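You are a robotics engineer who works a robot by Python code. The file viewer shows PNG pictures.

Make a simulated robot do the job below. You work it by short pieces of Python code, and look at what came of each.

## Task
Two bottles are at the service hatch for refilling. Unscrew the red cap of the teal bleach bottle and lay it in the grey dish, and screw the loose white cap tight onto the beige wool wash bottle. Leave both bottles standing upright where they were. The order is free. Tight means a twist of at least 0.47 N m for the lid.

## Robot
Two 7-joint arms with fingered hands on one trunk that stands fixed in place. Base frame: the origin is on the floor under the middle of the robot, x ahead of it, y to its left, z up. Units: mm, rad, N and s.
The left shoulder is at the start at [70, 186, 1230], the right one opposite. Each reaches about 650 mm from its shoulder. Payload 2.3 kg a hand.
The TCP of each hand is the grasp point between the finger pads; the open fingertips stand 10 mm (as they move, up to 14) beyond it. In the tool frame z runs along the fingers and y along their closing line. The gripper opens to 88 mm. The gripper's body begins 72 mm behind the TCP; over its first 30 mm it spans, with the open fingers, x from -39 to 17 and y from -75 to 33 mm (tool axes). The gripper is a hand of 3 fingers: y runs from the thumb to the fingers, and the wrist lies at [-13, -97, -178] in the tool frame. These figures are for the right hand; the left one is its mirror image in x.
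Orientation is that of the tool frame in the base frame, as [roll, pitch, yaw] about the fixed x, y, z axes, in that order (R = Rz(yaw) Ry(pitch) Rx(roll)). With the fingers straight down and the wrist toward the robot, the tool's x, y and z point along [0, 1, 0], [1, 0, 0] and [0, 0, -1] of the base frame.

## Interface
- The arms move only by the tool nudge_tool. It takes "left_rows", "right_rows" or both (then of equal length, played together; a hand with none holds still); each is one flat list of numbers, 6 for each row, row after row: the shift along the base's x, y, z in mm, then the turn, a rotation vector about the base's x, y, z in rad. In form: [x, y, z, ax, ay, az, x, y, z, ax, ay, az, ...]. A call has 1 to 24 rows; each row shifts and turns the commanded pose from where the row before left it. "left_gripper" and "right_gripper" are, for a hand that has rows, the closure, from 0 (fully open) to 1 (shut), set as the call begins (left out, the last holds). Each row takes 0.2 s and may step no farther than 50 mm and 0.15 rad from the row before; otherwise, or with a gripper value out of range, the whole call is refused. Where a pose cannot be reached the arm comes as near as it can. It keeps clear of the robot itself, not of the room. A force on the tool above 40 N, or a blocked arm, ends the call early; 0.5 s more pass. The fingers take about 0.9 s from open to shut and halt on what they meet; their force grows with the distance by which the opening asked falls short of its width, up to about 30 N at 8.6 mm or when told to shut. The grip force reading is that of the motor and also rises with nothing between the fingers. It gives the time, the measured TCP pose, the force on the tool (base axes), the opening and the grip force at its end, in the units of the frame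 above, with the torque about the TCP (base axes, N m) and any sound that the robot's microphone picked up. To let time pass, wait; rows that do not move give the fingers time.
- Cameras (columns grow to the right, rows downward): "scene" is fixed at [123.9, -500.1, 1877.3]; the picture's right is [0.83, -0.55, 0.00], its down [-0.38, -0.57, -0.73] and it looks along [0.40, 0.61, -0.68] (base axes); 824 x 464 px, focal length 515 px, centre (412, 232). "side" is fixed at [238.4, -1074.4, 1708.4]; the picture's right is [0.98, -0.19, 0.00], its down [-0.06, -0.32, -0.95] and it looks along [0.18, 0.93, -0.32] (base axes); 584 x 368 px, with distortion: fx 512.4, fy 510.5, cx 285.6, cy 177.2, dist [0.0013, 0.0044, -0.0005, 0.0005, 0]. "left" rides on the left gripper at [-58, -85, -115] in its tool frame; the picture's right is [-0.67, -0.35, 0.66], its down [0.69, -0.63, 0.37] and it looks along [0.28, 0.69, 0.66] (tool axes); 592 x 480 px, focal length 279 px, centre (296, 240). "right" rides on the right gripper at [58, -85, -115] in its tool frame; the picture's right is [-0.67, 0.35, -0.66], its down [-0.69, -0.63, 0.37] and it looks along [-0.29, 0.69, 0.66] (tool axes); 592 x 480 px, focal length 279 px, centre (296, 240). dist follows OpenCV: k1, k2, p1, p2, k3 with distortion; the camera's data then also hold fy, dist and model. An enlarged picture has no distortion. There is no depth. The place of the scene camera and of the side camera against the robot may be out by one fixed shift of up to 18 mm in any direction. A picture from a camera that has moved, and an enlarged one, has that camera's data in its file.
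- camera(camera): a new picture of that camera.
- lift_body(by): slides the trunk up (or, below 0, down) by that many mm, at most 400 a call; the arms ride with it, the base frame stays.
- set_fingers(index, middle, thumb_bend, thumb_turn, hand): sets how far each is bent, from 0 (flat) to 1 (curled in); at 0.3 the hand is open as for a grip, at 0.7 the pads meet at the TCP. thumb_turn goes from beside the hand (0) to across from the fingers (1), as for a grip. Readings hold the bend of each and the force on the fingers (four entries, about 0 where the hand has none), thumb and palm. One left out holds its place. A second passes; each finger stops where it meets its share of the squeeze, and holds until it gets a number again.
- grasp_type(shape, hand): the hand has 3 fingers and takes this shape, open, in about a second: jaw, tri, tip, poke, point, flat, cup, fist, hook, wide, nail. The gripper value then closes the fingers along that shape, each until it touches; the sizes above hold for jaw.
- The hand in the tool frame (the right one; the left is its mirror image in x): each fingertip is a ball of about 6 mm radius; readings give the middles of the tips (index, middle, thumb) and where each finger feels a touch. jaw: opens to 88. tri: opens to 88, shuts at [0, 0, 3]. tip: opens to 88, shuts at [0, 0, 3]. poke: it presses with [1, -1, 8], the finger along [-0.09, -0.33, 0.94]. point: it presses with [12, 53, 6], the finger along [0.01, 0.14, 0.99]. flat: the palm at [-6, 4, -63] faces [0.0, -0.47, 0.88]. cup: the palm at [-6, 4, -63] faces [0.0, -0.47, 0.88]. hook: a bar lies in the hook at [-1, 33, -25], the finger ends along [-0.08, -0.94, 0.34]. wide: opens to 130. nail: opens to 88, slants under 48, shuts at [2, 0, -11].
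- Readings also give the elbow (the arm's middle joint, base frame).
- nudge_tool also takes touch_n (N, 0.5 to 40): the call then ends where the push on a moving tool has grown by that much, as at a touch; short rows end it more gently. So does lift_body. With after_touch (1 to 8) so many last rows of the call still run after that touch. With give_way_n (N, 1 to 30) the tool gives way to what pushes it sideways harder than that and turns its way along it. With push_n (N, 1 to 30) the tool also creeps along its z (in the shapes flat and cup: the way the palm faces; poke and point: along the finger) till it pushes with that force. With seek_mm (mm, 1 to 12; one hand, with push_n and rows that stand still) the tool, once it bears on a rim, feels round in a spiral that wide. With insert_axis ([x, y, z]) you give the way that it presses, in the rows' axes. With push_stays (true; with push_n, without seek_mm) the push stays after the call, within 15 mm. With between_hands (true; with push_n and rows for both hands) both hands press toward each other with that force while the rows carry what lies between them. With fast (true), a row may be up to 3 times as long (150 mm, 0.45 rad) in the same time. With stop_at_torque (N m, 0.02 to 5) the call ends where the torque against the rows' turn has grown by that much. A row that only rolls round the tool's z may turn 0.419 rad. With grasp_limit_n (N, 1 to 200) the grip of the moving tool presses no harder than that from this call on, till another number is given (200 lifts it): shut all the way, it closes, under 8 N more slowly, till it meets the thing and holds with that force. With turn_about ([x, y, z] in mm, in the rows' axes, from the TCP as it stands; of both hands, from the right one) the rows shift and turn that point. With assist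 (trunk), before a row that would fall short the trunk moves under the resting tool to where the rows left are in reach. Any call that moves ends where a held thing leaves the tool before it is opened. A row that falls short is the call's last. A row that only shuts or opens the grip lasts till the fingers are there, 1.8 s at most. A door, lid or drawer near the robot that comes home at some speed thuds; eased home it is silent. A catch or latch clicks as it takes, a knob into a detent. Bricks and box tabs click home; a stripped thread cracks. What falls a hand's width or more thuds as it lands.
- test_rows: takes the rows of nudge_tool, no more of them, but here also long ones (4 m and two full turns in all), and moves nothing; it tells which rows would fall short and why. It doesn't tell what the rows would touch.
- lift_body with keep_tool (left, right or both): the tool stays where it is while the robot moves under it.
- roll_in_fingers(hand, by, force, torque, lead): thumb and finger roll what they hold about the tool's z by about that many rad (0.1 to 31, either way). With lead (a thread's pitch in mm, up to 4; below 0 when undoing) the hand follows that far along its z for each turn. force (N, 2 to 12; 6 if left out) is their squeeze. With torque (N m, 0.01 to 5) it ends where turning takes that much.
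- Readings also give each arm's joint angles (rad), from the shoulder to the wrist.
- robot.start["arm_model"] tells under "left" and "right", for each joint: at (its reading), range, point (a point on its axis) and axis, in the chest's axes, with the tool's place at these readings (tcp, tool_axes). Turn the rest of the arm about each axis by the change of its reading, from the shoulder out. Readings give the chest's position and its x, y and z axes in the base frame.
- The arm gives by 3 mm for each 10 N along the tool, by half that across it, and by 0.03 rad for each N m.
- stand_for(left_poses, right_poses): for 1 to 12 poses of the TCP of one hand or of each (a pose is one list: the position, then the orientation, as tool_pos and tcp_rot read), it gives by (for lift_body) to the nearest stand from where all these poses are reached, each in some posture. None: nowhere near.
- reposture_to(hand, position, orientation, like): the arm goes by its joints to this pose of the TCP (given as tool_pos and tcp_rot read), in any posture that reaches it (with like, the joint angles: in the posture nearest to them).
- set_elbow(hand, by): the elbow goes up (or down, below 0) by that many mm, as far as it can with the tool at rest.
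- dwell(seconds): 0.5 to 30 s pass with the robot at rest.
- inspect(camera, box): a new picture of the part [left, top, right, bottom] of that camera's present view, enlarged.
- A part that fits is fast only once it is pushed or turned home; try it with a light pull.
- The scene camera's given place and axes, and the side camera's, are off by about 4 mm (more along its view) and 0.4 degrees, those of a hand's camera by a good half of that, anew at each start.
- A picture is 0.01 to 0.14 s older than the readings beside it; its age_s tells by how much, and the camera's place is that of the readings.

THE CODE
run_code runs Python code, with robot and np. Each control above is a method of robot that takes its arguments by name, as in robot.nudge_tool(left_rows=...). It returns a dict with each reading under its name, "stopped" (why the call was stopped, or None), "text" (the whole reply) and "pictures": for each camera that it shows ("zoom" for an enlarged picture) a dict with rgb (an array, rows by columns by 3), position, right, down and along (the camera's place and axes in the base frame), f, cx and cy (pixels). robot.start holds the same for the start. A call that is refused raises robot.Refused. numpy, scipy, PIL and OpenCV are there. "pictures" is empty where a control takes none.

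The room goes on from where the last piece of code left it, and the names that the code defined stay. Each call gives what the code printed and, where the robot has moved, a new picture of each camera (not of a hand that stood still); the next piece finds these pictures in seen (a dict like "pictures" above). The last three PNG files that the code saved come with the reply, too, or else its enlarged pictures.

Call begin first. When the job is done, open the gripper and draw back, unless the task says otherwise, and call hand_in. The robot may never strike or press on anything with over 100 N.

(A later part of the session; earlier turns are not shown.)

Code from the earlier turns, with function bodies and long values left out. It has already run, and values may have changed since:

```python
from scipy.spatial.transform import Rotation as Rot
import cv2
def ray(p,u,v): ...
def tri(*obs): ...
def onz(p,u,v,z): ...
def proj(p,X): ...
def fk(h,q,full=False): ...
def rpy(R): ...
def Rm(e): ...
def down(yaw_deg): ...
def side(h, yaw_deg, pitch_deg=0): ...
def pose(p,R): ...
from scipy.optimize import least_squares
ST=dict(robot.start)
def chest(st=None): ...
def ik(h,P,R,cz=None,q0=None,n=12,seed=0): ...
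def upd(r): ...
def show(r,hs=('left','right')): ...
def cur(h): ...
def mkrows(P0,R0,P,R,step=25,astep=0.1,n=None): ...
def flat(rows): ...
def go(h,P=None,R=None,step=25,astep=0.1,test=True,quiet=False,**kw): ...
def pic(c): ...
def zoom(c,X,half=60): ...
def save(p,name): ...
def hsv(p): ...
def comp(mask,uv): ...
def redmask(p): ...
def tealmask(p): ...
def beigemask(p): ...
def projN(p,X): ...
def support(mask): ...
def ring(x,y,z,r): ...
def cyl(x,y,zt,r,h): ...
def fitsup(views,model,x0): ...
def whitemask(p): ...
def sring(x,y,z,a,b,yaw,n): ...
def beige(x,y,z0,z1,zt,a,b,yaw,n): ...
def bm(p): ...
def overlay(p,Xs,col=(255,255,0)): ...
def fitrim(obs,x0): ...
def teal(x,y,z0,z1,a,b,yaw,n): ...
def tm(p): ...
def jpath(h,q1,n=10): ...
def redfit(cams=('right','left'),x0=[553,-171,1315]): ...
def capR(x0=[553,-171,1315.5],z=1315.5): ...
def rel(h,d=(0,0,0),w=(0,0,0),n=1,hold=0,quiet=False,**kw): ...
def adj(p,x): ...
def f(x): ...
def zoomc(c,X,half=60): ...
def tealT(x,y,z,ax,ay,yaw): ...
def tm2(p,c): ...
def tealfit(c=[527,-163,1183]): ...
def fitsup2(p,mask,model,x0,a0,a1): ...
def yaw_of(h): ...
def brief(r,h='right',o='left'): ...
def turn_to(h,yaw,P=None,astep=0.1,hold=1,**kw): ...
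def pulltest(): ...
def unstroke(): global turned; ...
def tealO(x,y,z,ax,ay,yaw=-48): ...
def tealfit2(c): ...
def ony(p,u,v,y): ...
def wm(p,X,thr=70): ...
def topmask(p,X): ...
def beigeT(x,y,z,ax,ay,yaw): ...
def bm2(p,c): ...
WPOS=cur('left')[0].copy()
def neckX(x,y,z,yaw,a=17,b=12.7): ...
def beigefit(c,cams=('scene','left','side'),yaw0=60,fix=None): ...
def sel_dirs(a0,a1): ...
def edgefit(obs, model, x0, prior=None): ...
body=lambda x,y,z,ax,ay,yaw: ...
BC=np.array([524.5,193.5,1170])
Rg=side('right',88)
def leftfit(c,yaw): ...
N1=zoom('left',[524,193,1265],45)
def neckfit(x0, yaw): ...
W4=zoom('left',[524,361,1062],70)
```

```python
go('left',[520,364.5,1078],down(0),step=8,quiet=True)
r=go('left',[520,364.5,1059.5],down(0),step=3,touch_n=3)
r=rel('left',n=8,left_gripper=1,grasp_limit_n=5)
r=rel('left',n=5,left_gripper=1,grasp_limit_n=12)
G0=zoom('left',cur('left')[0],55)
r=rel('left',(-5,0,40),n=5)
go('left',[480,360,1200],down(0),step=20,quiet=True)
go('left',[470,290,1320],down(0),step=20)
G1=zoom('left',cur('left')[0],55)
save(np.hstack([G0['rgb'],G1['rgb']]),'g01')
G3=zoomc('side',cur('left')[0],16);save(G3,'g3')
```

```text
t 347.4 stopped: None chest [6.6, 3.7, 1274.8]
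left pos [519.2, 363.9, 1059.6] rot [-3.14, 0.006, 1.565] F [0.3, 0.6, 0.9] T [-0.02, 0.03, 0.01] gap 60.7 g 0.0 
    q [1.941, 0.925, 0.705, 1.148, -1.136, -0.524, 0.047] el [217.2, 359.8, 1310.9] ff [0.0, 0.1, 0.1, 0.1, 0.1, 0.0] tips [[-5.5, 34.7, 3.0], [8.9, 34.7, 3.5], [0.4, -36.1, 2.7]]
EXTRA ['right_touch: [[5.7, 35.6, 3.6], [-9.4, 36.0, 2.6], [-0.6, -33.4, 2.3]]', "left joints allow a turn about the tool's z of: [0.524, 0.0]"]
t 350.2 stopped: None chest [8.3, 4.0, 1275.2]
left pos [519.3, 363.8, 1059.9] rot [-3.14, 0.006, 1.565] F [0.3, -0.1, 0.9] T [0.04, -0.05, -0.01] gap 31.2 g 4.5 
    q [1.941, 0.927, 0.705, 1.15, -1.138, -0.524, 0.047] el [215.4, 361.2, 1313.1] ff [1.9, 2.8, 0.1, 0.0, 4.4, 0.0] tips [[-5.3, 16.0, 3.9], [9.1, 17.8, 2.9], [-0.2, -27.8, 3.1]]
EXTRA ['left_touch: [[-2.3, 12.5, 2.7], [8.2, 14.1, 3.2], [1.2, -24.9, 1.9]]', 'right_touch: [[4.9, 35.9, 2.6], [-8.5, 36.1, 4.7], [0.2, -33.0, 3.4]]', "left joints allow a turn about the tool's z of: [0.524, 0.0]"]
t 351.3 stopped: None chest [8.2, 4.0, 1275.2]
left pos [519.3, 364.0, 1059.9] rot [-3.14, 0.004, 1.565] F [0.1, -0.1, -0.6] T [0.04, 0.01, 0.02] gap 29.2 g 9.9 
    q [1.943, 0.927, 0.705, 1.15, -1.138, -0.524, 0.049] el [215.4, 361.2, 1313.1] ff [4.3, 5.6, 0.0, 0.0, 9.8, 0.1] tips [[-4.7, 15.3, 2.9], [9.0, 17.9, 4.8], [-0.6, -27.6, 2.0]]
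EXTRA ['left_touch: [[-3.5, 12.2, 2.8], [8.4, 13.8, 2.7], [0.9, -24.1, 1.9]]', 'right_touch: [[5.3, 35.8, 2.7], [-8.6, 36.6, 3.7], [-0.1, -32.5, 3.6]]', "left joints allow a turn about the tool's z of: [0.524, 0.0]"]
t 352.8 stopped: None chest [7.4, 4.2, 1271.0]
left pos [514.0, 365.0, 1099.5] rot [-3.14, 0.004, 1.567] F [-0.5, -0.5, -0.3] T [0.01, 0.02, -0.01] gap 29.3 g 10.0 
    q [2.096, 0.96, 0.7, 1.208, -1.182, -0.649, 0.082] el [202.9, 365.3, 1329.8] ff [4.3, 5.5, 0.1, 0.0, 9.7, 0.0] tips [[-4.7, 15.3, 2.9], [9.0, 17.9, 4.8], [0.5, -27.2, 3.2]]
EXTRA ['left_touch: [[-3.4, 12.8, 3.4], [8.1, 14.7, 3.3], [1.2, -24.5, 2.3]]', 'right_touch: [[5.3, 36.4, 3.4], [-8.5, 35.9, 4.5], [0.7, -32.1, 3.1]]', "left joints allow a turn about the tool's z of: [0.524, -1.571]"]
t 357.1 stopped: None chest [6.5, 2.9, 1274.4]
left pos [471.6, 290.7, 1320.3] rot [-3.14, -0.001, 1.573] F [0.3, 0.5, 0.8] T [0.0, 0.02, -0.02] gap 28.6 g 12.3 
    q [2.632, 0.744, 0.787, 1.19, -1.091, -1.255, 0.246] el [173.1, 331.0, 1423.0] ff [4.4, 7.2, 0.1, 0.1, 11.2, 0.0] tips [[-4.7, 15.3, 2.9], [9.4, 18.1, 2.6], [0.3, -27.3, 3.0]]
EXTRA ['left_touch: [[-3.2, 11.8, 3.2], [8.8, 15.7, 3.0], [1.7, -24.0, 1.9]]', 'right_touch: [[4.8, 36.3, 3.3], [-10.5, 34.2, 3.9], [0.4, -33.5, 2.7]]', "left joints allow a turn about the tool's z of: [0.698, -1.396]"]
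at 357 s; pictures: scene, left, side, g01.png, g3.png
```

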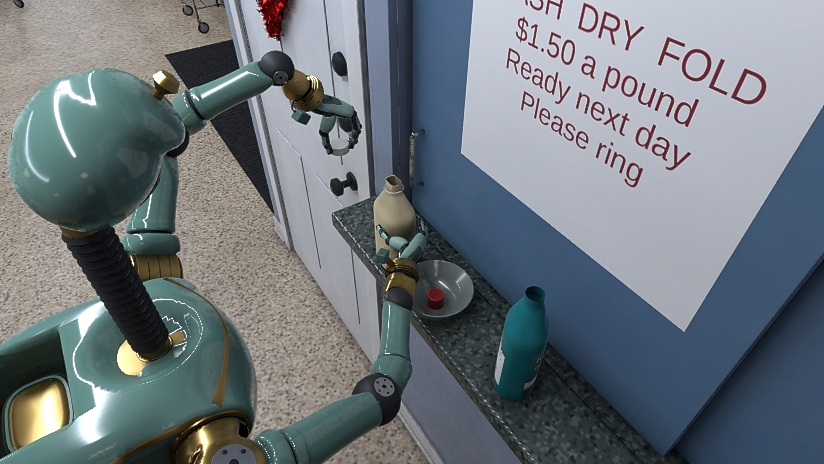

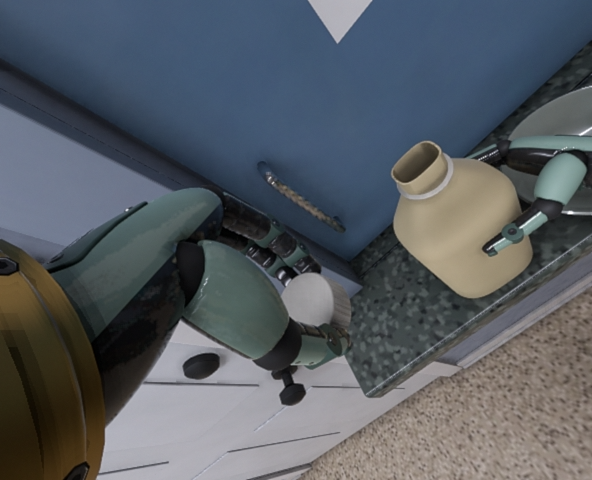

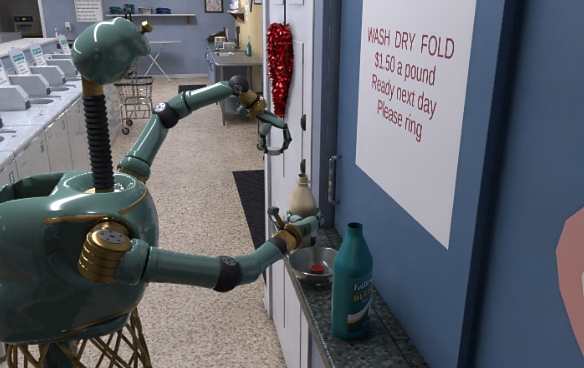

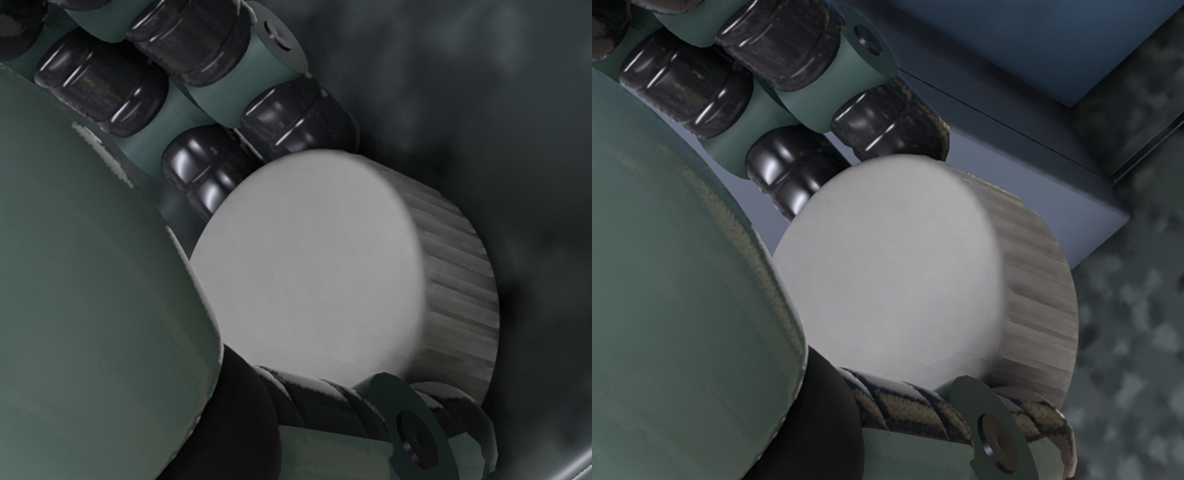

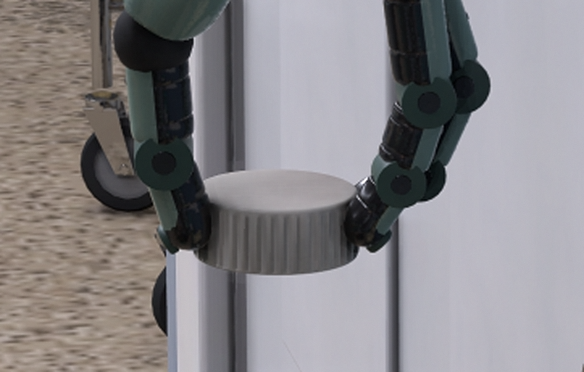

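```python
CT=np.array([2.3,-5.0,0])
Rd=down(25)
go('left',np.array([523.5,193.5,1320])-Rd@CT,Rd,step=12,quiet=True)
go('left',np.array([523.5,193.5,1297])-Rd@CT,Rd,step=4,touch_n=2.5)
def views(X0):
    P=[zoom('left',X0,55),zoomc('scene',X0,22),zoomc('side',X0,17),zoom('right',X0,85)]
    return P
def sheet(P,Xs=(),name='nf'):
    ims=[overlay(p,Xs,(255,0,0)) for p in P]
    ims=[np.pad(i,((0,480-i.shape[0]),(0,max(0,592-i.shape[1])),(0,0)))[:,max(0,(i.shape[1]-592)//2):][:,:592] for i in ims]
    save(np.vstack([np.hstack(ims[:2]),np.hstack(ims[2:])]),name)
VP=views([523.5,193.5,1282]);sheet(VP)
```

```text
t 362.1 stopped: None chest [7.2, 1.9, 1272.1]
left pos [529.4, 193.4, 1295.5] rot [-3.135, -0.002, 2.004] F [-0.5, -0.4, 0.7] T [0.01, 0.03, 0.01] gap 28.3 g 11.2 
    q [2.426, 0.248, 0.712, 0.946, -1.087, -1.255, 0.864] el [231.2, 227.4, 1433.0] ff [3.9, 7.9, 0.1, 0.0, 11.7, 0.0] tips [[-5.3, 13.5, 2.9], [10.6, 17.8, 2.1], [0.3, -27.3, 3.0]]
EXTRA ['left_touch: [[-3.2, 11.2, 2.8], [8.8, 14.0, 3.0], [0.3, -24.0, 1.5]]', 'right_touch: [[5.7, 34.7, 2.7], [-9.0, 35.0, 4.1], [0.7, -32.6, 2.7]]', "left joints allow a turn about the tool's z of: [1.047, -0.524]"]
at 362 s; pictures: scene, left, side, nf.png
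```

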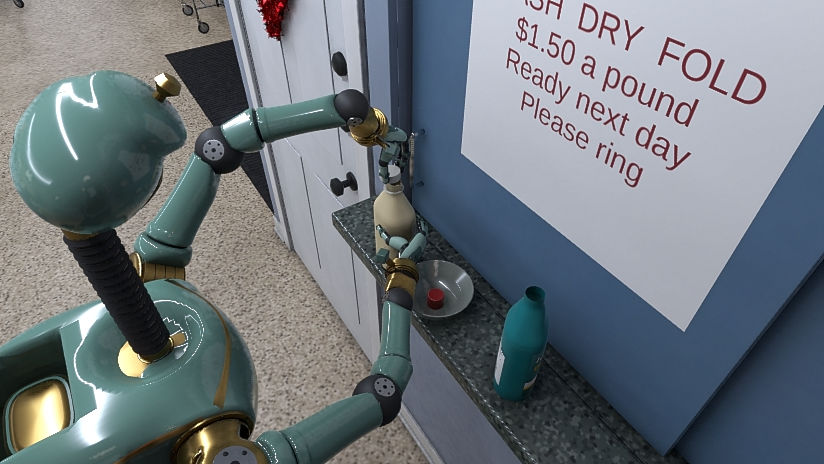

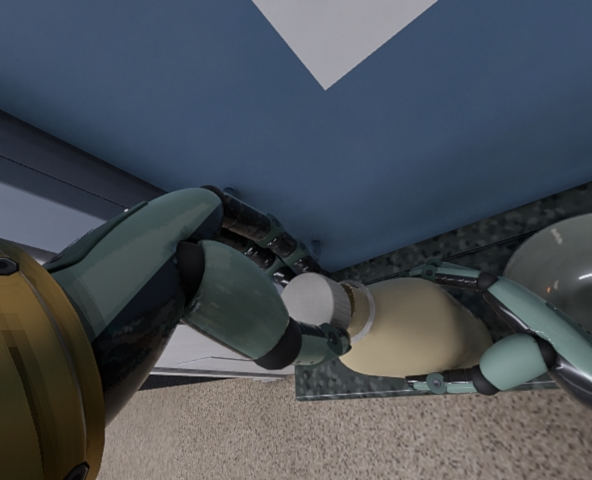

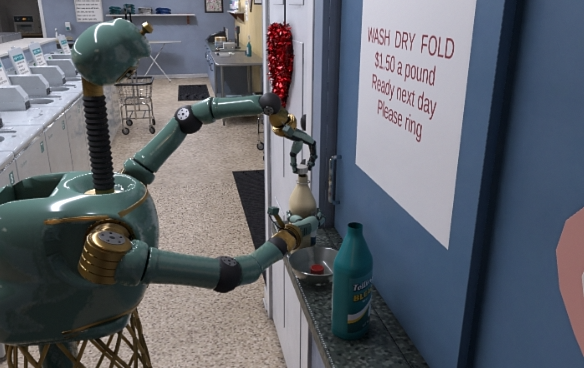

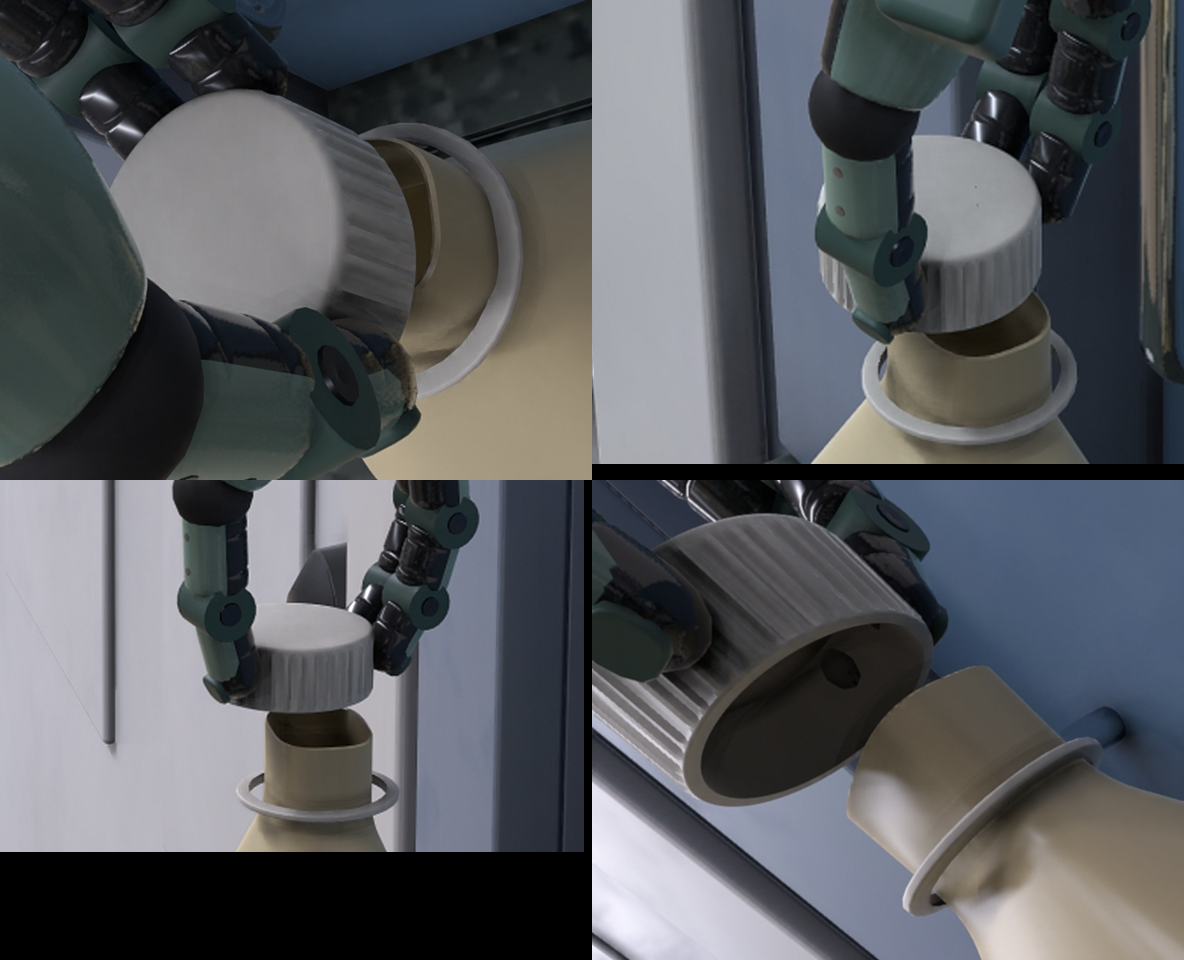

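```python
def capX(x,y,z,ax,ay,part=None):
    top=ring(0,0,16,18.6);bot=ring(0,0,0,19.2);X={'top':top,'bot':bot,None:np.r_[top,ring(0,0,15,19.2),bot]}[part]
    return X@Rot.from_rotvec(np.radians([ax,ay,0])).as_matrix().T+[x,y,z]
def ringX(x,y,z): return np.r_[ring(x,y,z,20),ring(x,y,z+.8,19.5),ring(x,y,z-.8,19.5)]
def hd(p,X,pts):
    hull=cv2.convexHull(projN(p,X).astype('float32'));dist=np.linalg.norm(X.mean(0)-np.array(p['position']))
    return [cv2.pointPolygonTest(hull,(float(u),float(v)),True)*dist/p['f'] for u,v in pts]
def relfit(P,O,x0,ringc=(523.5,193.5,1260)):
    def cams(x): return [adj(p,np.r_[x[5+3*i:8+3*i],0,0,0]) for i,p in enumerate(P)]
    def f(x):
        o=[]
        for p,ob in zip(cams(x),O):
            for k,pts in ob.items():
                o+=hd(p,ringX(*ringc) if k=='ring' else capX(*x[:5],None if k=='cap' else k),pts)
        return np.r_[np.array(o)/0.3,x[5:]/2.5,x[3:5]/3]
    x0=np.r_[x0,np.zeros(3*len(P))]
    s=least_squares(f,x0,loss='soft_l1',jac=lambda x:np.array([(f(x+0.05*e)-f(x-0.05*e))/0.1 for e in np.eye(len(x))]).T)
    x=s.x;print('cap',np.round(x[:5],1),'offset from ring',np.round(x[:3]-ringc,1),'cam shifts',np.round(x[5:],1),'rms',np.round(0.3*np.sqrt(np.mean(s.fun[:-len(x)+3]**2)),2))
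    sheet(cams(x),[capX(*x[:5]),ringX(*ringc)[:72]]);return x
O=[dict(ring=[(522,235),(420,123),(430,397),(490,158),(500,333)],cap=[(415,265),(240,90),(390,178),(150,135),(310,114)],top=[(343,225),(318,135),(330,285)]),
   dict(ring=[(386,378),(601,375),(494,445),(415,425),(575,420)],cap=[(566,240),(343,265),(470,333),(470,136),(540,313)],top=[(480,262),(535,243)]),
   dict(ring=[(237,312),(399,315),(318,341),(265,334),(372,335)],cap=[(373,185),(300,232),(295,123),(350,226)],top=[(300,169),(345,164)]),
   dict(ring=[(311,425),(509,265),(350,350),(410,292),(470,262)],bot=[(93,285),(128,323),(198,317),(340,175),(323,142),(268,130),(188,165),(123,225)],cap=[(180,33),(110,50),(250,70)])]
x=relfit(VP,O,[518,194,1283,0,0])
```

```text
cap [ 5.1660e+02  1.9410e+02  1.2864e+03 -2.0000e-01  1.3000e+00] offset from ring [-6.9  0.6 26.4] cam shifts [-3.2 -0.9  3.4 -0.4  0.2 -0.4 -0.   0.1 -0.9 -1.5  1.3  0.8] rms 0.45
at 362 s; pictures: nf.png
```

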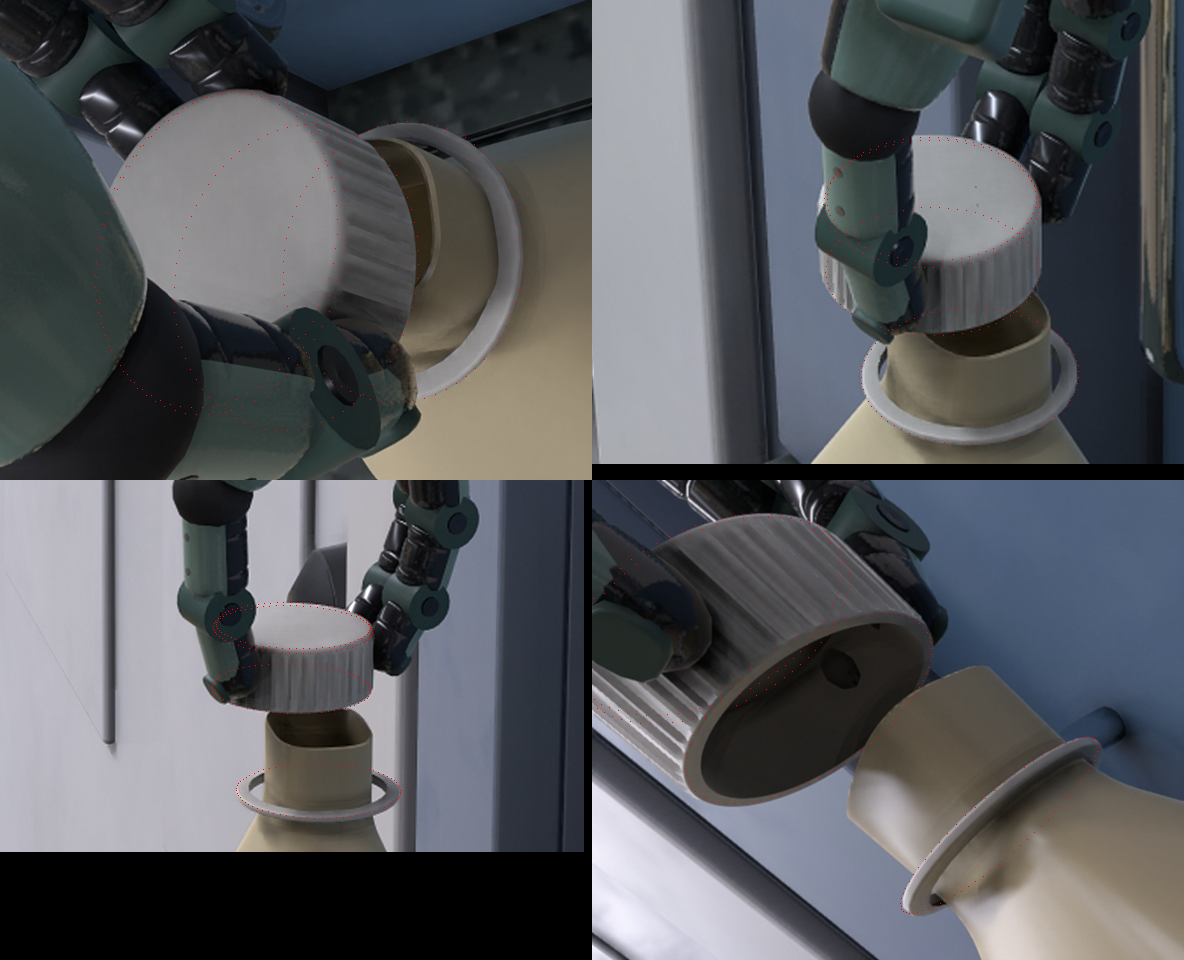

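```python
r=rel('left',(6.7,-0.6,-7),(0,-0.015,0),n=5,hold=3)
VP=views([523.5,193.5,1282]);sheet(VP)
```

```text
t 363.7 stopped: None chest [7.2, 1.8, 1272.1]
left pos [536.3, 193.1, 1288.1] rot [3.137, 0.007, 2.012] F [-0.2, -0.1, -0.5] T [0.0, 0.0, -0.04] gap 28.6 g 11.9 
    q [2.407, 0.244, 0.702, 0.948, -1.096, -1.22, 0.883] el [235.3, 223.1, 1428.1] ff [4.8, 7.6, 0.0, 0.1, 11.8, 0.1] tips [[-5.3, 13.5, 2.9], [10.4, 16.8, 2.9], [0.1, -27.3, 3.5]]
EXTRA ['left_touch: [[-2.8, 12.0, 2.8], [8.9, 14.4, 3.4], [0.5, -24.3, 2.6]]', 'right_touch: [[4.8, 35.2, 2.8], [-9.6, 34.7, 4.4], [0.4, -32.8, 2.8]]', "left joints allow a turn about the tool's z of: [1.047, -0.349]"]
at 364 s; pictures: scene, left, side, nf.png
```

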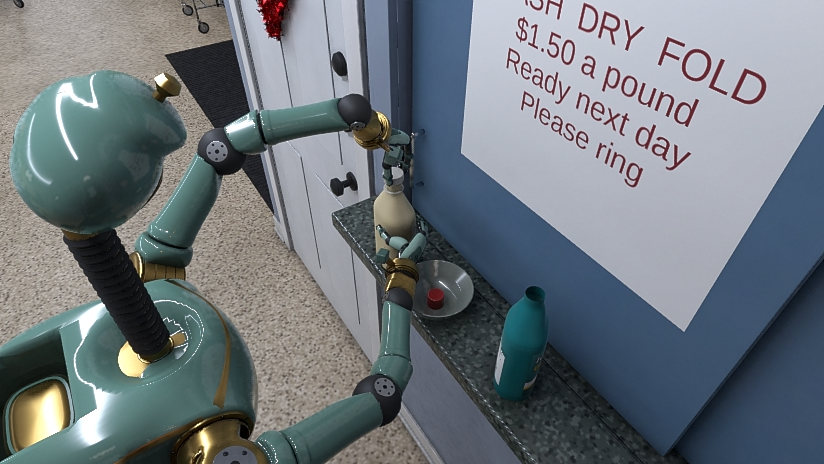

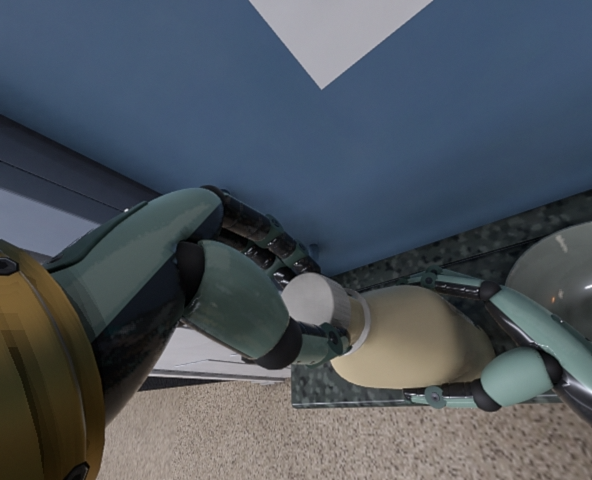

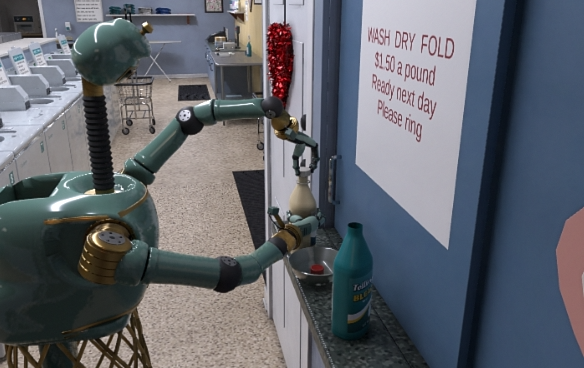

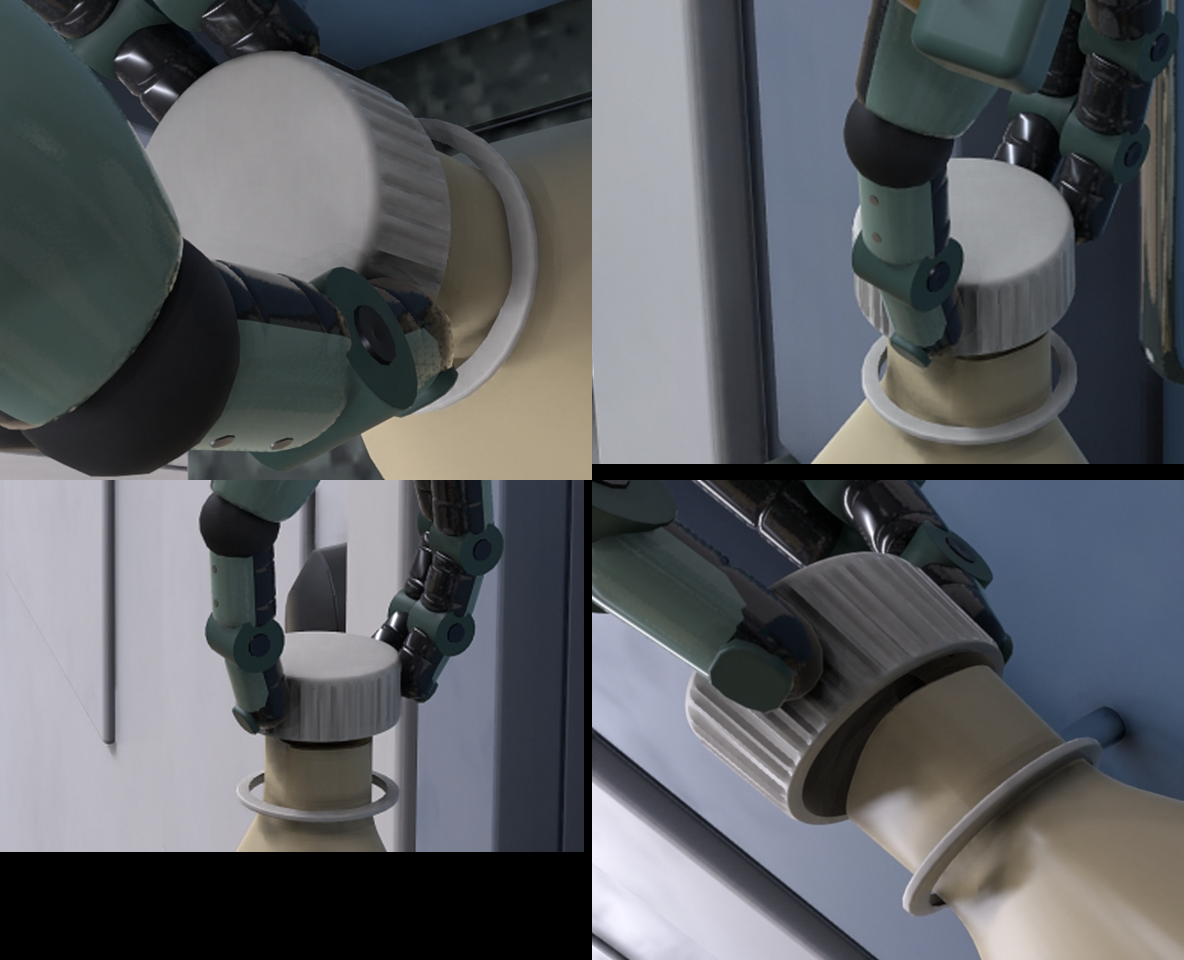

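```python
O=[dict(ring=[(537,240),(437,119),(437,407),(505,160),(513,345)],cap=[(451,228),(277,51),(426,139),(186,97),(346,75)],top=[(379,187),(354,97),(366,247)]),
   dict(ring=[(386,378),(601,375),(494,445),(415,425),(575,420)],cap=[(599,262),(377,288),(503,356),(503,159),(573,336)],top=[(513,285),(568,266)]),
   dict(ring=[(237,312),(399,315),(318,341),(265,334),(372,335)],cap=[(400,213),(327,260),(322,151),(377,254)],top=[(327,197),(372,192)]),
   dict(ring=[(311,425),(509,265),(350,350),(410,292),(470,262)],bot=[(195,318),(228,345),(411,182),(395,163),(350,160),(280,195),(220,255)],cap=[(270,72),(93,228),(200,97),(330,98)])]
x=relfit(VP,O,[523.5,194,1279,0,0])
dxy=-(x[:2]-[523.5,193.5]);print(dxy)
if np.linalg.norm(dxy)<2.5:
    r=rel('left',(dxy[0],dxy[1],0),n=1,hold=1,quiet=True)
    r=rel('left',(0,0,-20),n=24,touch_n=3);brief(r,'left','right')
    r=upd(robot.dwell(seconds=0.5));brief(r,'left','right')
    VP=views([523.5,193.5,1275]);sheet(VP,name='nf2')
```

```text
cap [ 5.2330e+02  1.9340e+02  1.2791e+03 -3.0000e-01  1.0000e+00] offset from ring [-0.2 -0.1 19.1] cam shifts [-3.1 -1.4  4.5 -0.4  0.3 -0.5 -0.   0.1 -0.9 -1.9  0.7  0.6] rms 0.51
[0.19828086 0.06565102]
t 368.4 stopped: stopped in row 18 (left hand): the force on the tool changed by as much as was asked; the commanded pose now lies on the row's line, as far along as the tool got chest [7.1, 1.5, 1272.1]
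left pos [534.7, 193.4, 1276.1] rot [3.137, 0.007, 2.01] F [0.5, -1.2, 0.5] T [0.03, -0.04, -0.02] gap 28.3 g 12.1 
    q [2.416, 0.262, 0.679, 1.023, -1.11, -1.175, 0.93] el [232.4, 230.0, 1427.4] ff [5.5, 7.7, 0.1, 0.0, 11.6, 0.1] tips [[-5.3, 13.5, 2.9], [9.0, 17.6, 2.3], [0.7, -27.2, 2.3]]
EXTRA ['left_touch: [[-3.2, 11.8, 2.8], [9.5, 14.6, 2.8], [1.8, -24.5, 2.3]]', 'right_touch: [[5.4, 35.4, 2.9], [-9.1, 35.7, 4.2], [0.0, -33.0, 2.5]]', "left joints allow a turn about the tool's z of: [1.047, -0.524]", "stopped in row 18 (left hand): the force on the tool changed by as much as was asked; the commanded pose now lies on the row's line, as far along as the tool got"]
stopped in row 18 (left hand): the force on the tool changed by as much as was asked; the  | left [534.7, 193.4, 1276.1] yaw 25.2 F [0.5, -1.2, 0.5] T [0.03, -0.04, -0.02] gap 28.3 g 12.1 touch [[-3.2, 11.8, 2.8], [9.5, 14.6, 2.8], [1.8, -24.5, 2.3]] 
      right F [-1.3, 0.8, 0.7] T [-0.01, -0.01, 0.02] gap 53.2 [19.6, 10.1, 0.1, 0.0, 30.8, 0.0] []
None | left [534.7, 193.4, 1276.1] yaw 25.2 F [1.3, -0.4, 1.0] T [0.03, -0.06, -0.01] gap 28.3 g 12.3 touch [[-2.8, 11.7, 2.9], [8.6, 14.6, 3.5], [2.1, -24.5, 1.4]] 
      right F [-1.7, 1.0, 0.7] T [-0.01, -0.03, 0.02] gap 53.2 [19.5, 10.0, 0.0, 0.1, 30.9, 0.0] []
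at 369 s; pictures: scene, left, side, nf.png, nf2.png
```

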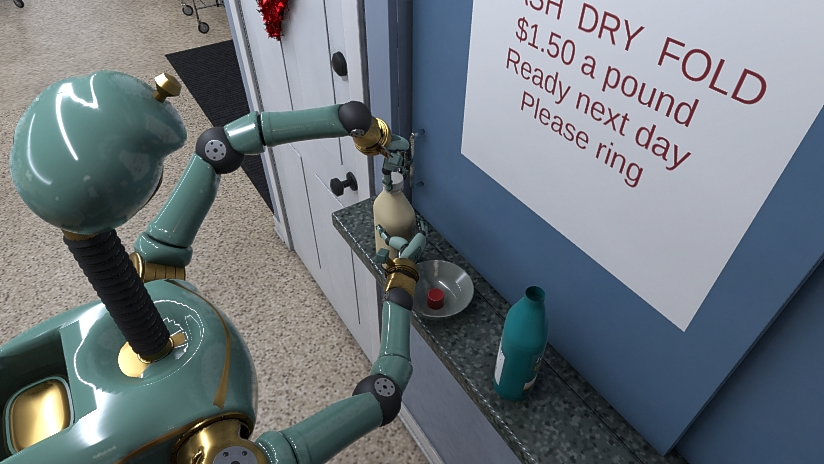

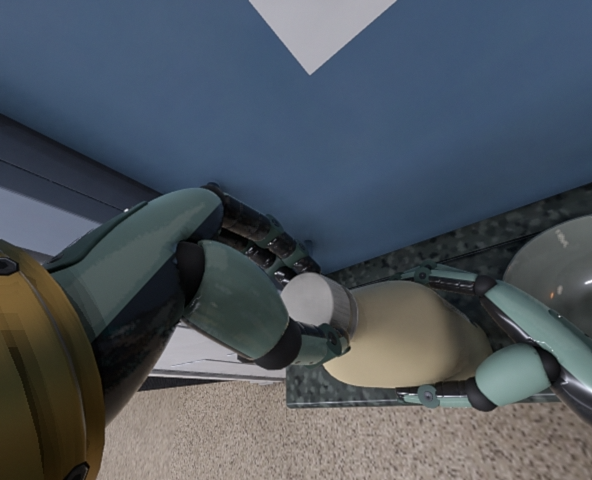

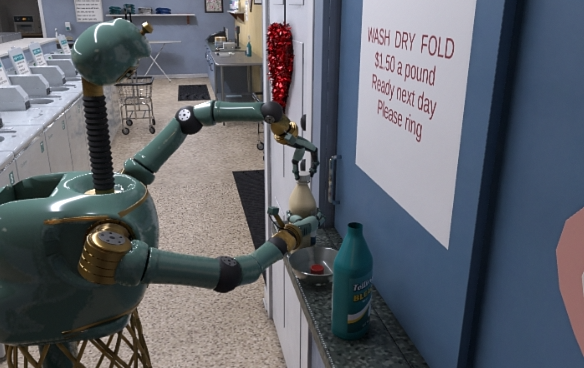

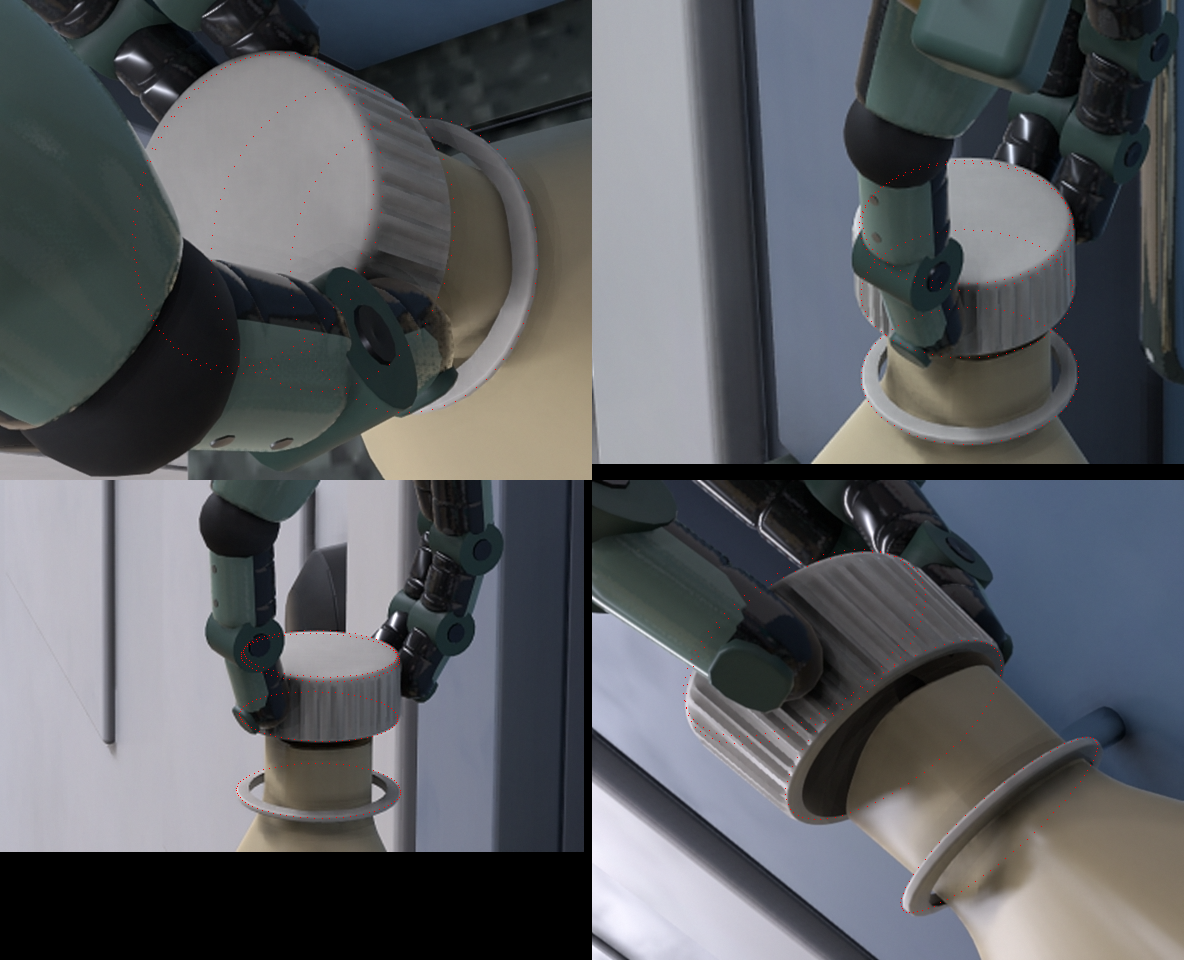

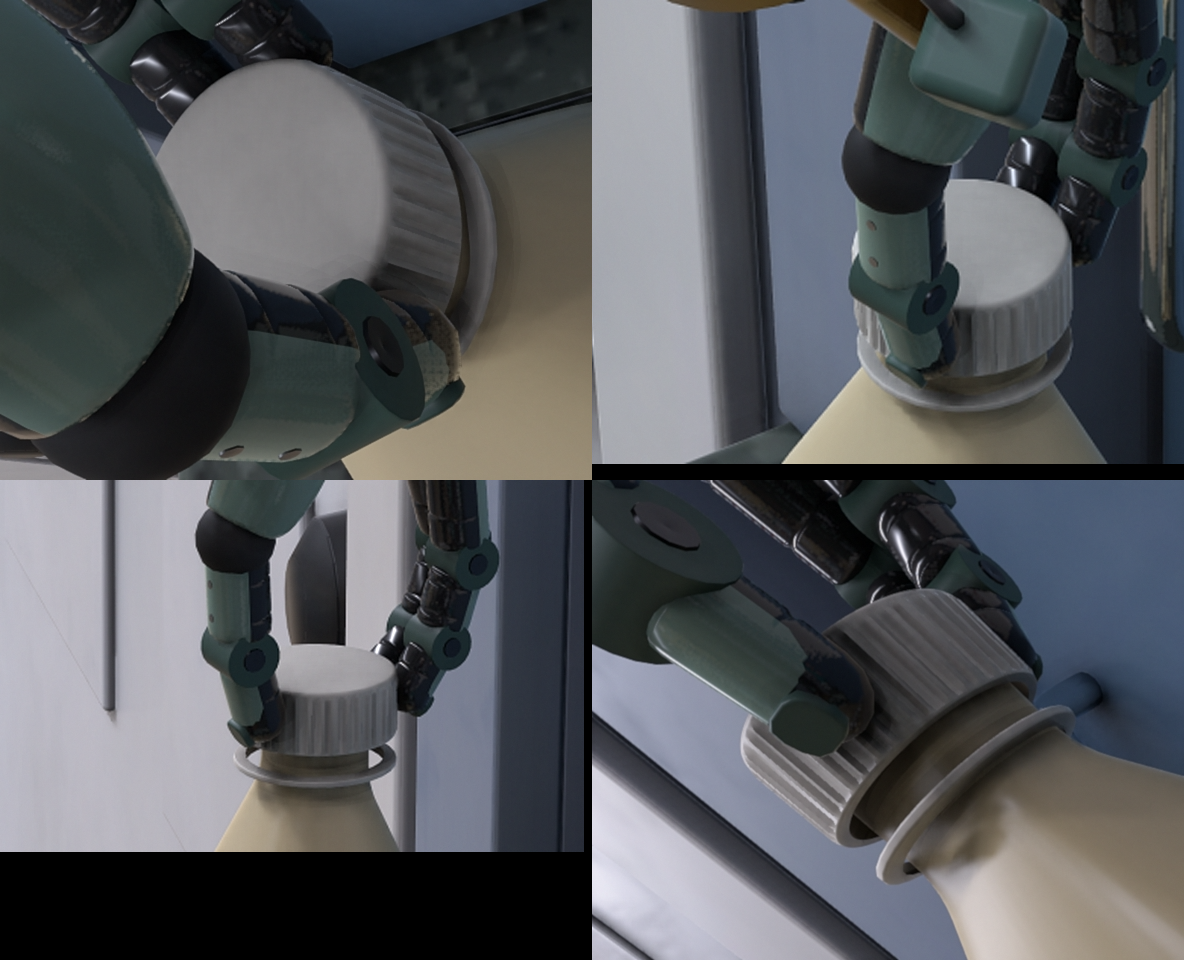

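```python
def ctool():
    t=np.array([x for x in ST['left_touch'] if x is not None and not isinstance(x,str)],float)
    if len(t)==3: return np.array([(t[0,0]+t[1,0])/4+t[2,0]/2,((t[0,1]+t[1,1])/2+1.0+t[2,1])/2,0])
    return None
print(ST['left_touch'],ctool())
r=rel('left',n=3,push_n=3,quiet=True);brief(r,'left','right')
tot=0
for k in range(2):
    ab=(cur('left')[1]@CT).tolist();y0=yaw_of('left')
    r=rel('left',(0,0,0),(0,0,-0.45),n=9,hold=2,push_n=3,turn_about=ab,stop_at_torque=0.35,quiet=True);brief(r,'left','right');tot+=y0-yaw_of('left')
    if r['stopped']: break
print(tot)
VP=views([523.5,193.5,1275]);sheet(VP,name='nf2')
```

```text
[[-2.8, 11.7, 2.9], [8.6, 14.6, 3.5], [2.1, -24.5, 1.4]] [ 2.5   -5.175  0.   ]
None | left [534.9, 193.4, 1275.6] yaw 25.2 F [1.0, -0.9, 2.7] T [-0.02, -0.02, -0.06] gap 28.6 g 11.7 touch [[-3.5, 11.6, 2.7], [7.9, 14.5, 3.2], [0.8, -24.1, 1.4]] 
      right F [-1.1, 0.8, -0.7] T [-0.02, -0.01, 0.04] gap 53.2 [19.9, 10.2, 0.1, 0.1, 30.5, 0.0] []
None | left [533.9, 190.5, 1274.2] yaw -0.3 F [-3.0, -1.8, 3.1] T [0.02, 0.04, 0.1] gap 28.8 g 11.9 touch [[-3.0, 10.5, 2.7], [7.8, 13.8, 2.6], [0.0, -24.0, 1.9]] 
      right F [0.8, 1.2, 0.4] T [0.0, 0.1, -0.07] gap 52.0 [21.6, 9.8, 0.0, 0.0, 29.1, 0.0] []
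None | left [533.4, 189.4, 1275.8] yaw -26.3 F [-3.4, -0.7, 2.4] T [-0.02, 0.02, 0.09] gap 28.1 g 11.6 touch [[-2.4, 11.1, 2.2], [8.0, 14.1, 3.8], [1.3, -23.2, 2.2]] 
      right F [4.2, 1.2, 0.5] T [-0.01, 0.12, -0.07] gap 52.1 [21.6, 9.7, 0.0, 0.1, 27.6, 0.0] []
51.504839880822296
at 375 s; pictures: scene, left, side, nf2.png
```

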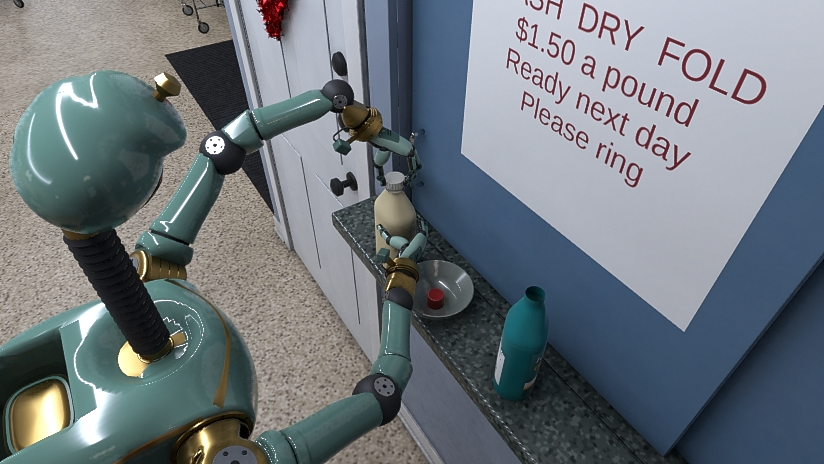

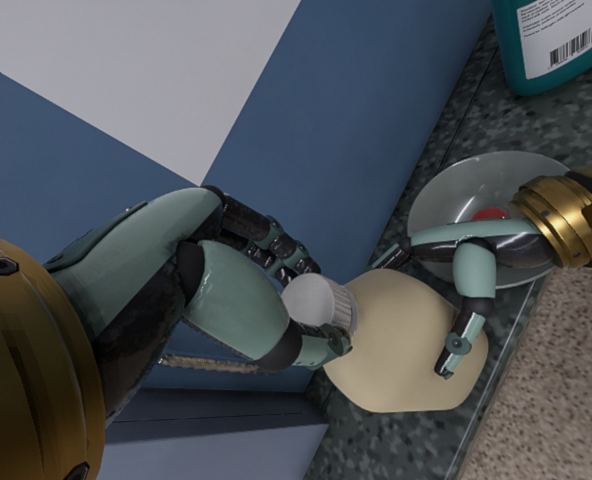

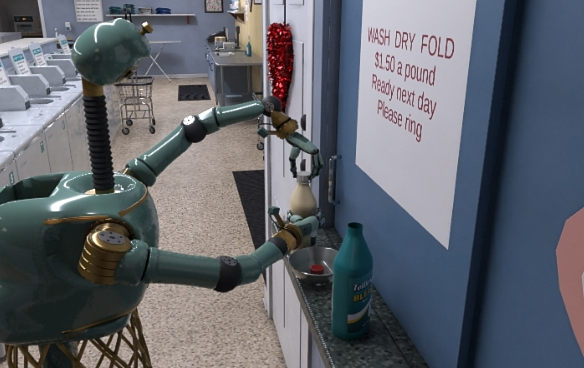

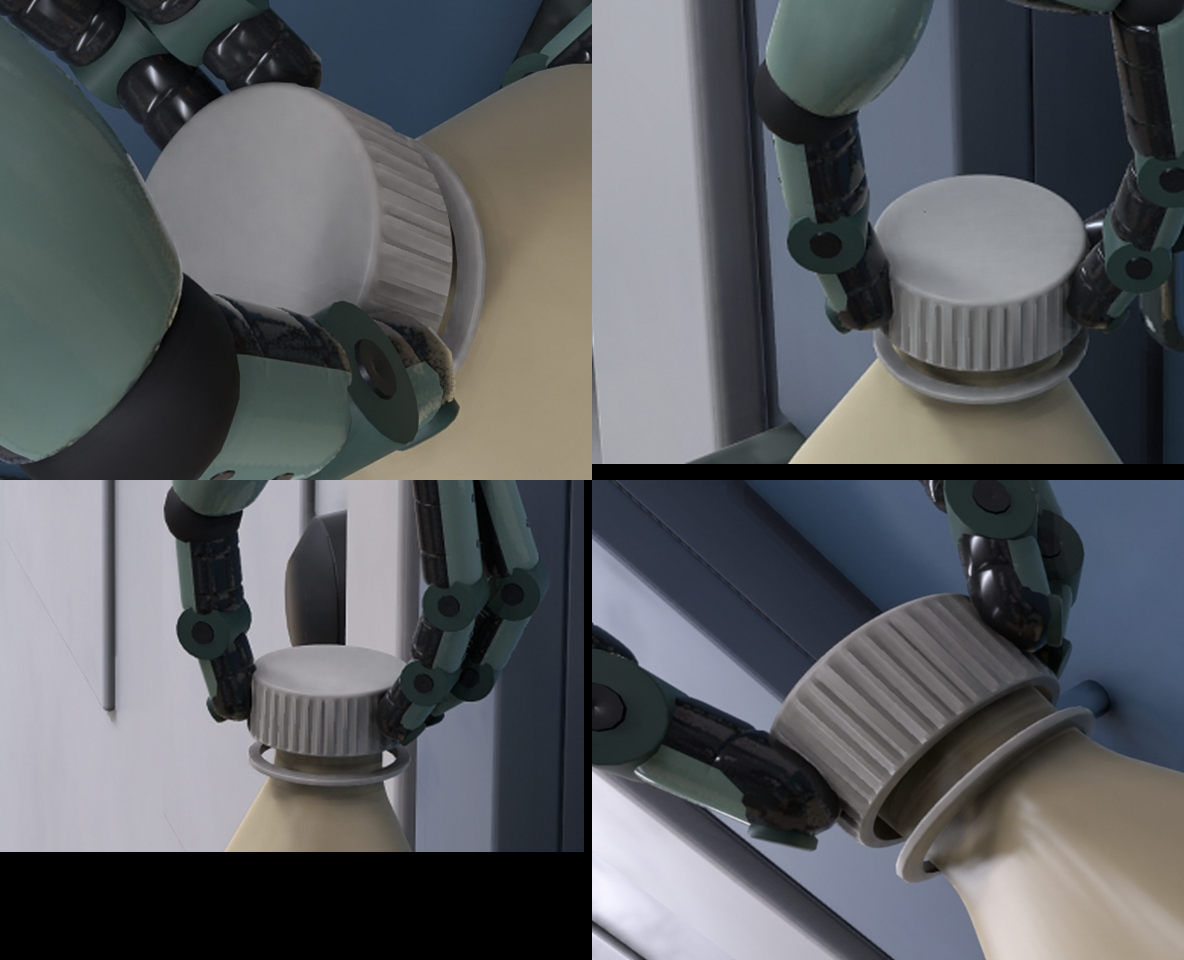

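```python
def NC(yaw): return np.array([528.5+1.5*yaw/25,193.2])
ZG=1274.8
def regrip(yaw=26,limit=14):
    r=rel('left',n=2,left_gripper=0.36,quiet=True)
    Rd=down(yaw);P=np.r_[NC(yaw),ZG]-Rd@np.array([2.3,-2,0])
    turn_to('left',yaw,P,astep=0.14,hold=1)
    e=P-cur('left')[0]
    if np.linalg.norm(e)>1.6: rel('left',e*0.8,n=1,hold=1,quiet=True)
    r=rel('left',n=5,left_gripper=1,grasp_limit_n=6,quiet=True)
    r=rel('left',n=4,left_gripper=1,grasp_limit_n=limit,quiet=True);brief(r,'left','right')
def stroke(ang=0.9,lim=0.3,n=14,push=2.5):
    global tot
    c=ctool();c=np.array([2.3,-2,0]) if c is None else c
    c=c+[3.0,0.5,0]
    y0=yaw_of('left')
    r=rel('left',(0,0,0),(0,0,-ang),n=n,hold=2,push_n=push,turn_about=(cur('left')[1]@c).tolist(),stop_at_torque=lim,quiet=True);brief(r,'left','right')
    tot+=y0-yaw_of('left');print('total',round(tot,1));return r
for k in range(2):
    ZG-=0.4
    regrip();r=stroke()
    if r['stopped']: break
VP=views([523.5,193.5,1275]);sheet(VP,name='nf2')
```

```text
None | left [532.5, 190.7, 1274.0] yaw 26.0 F [1.2, 1.4, 0.6] T [0.01, -0.01, -0.01] gap 29.1 g 10.3 touch [[-3.5, 13.5, 2.8], [7.4, 17.5, 3.4], [1.1, -21.2, 3.3]] 
      right F [-2.9, -1.4, 0.6] T [0.0, 0.04, 0.03] gap 52.1 [19.3, 9.0, 0.0, 0.0, 30.1, 0.1] []
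None | left [529.5, 190.6, 1273.3] yaw -25.5 F [-1.6, -1.4, 2.5] T [0.02, 0.07, 0.07] gap 28.7 g 14.2 touch [[-3.3, 13.1, 3.3], [7.8, 16.4, 4.2], [0.9, -20.8, 3.5]] 
      right F [3.5, 1.6, 0.2] T [0.01, 0.07, -0.05] gap 51.9 [20.6, 10.2, 0.0, 0.0, 27.7, 0.1] []
total 103.1
None | left [533.0, 190.9, 1274.2] yaw 26.0 F [0.8, -0.2, -1.2] T [-0.03, -0.01, 0.01] gap 29.9 g 12.3 touch [[-3.9, 13.6, 3.0], [9.0, 17.0, 2.8], [0.7, -20.8, 2.0]] 
      right F [-1.2, 0.6, 0.1] T [0.01, -0.05, 0.01] gap 51.9 [19.1, 9.7, 0.0, 0.0, 30.1, 0.1] []
None | left [528.9, 190.5, 1272.3] yaw -25.5 F [-2.0, -1.0, 2.8] T [0.02, 0.03, 0.05] gap 29.1 g 13.7 touch [[-3.7, 12.9, 2.7], [9.9, 17.0, 3.0], [1.0, -19.5, 2.4]] 
      right F [2.2, 2.0, 0.9] T [0.03, 0.0, -0.08] gap 52.1 [20.9, 9.5, 0.1, 0.0, 27.7, 0.1] []
total 154.6
at 396 s; pictures: scene, left, side, nf2.png
```

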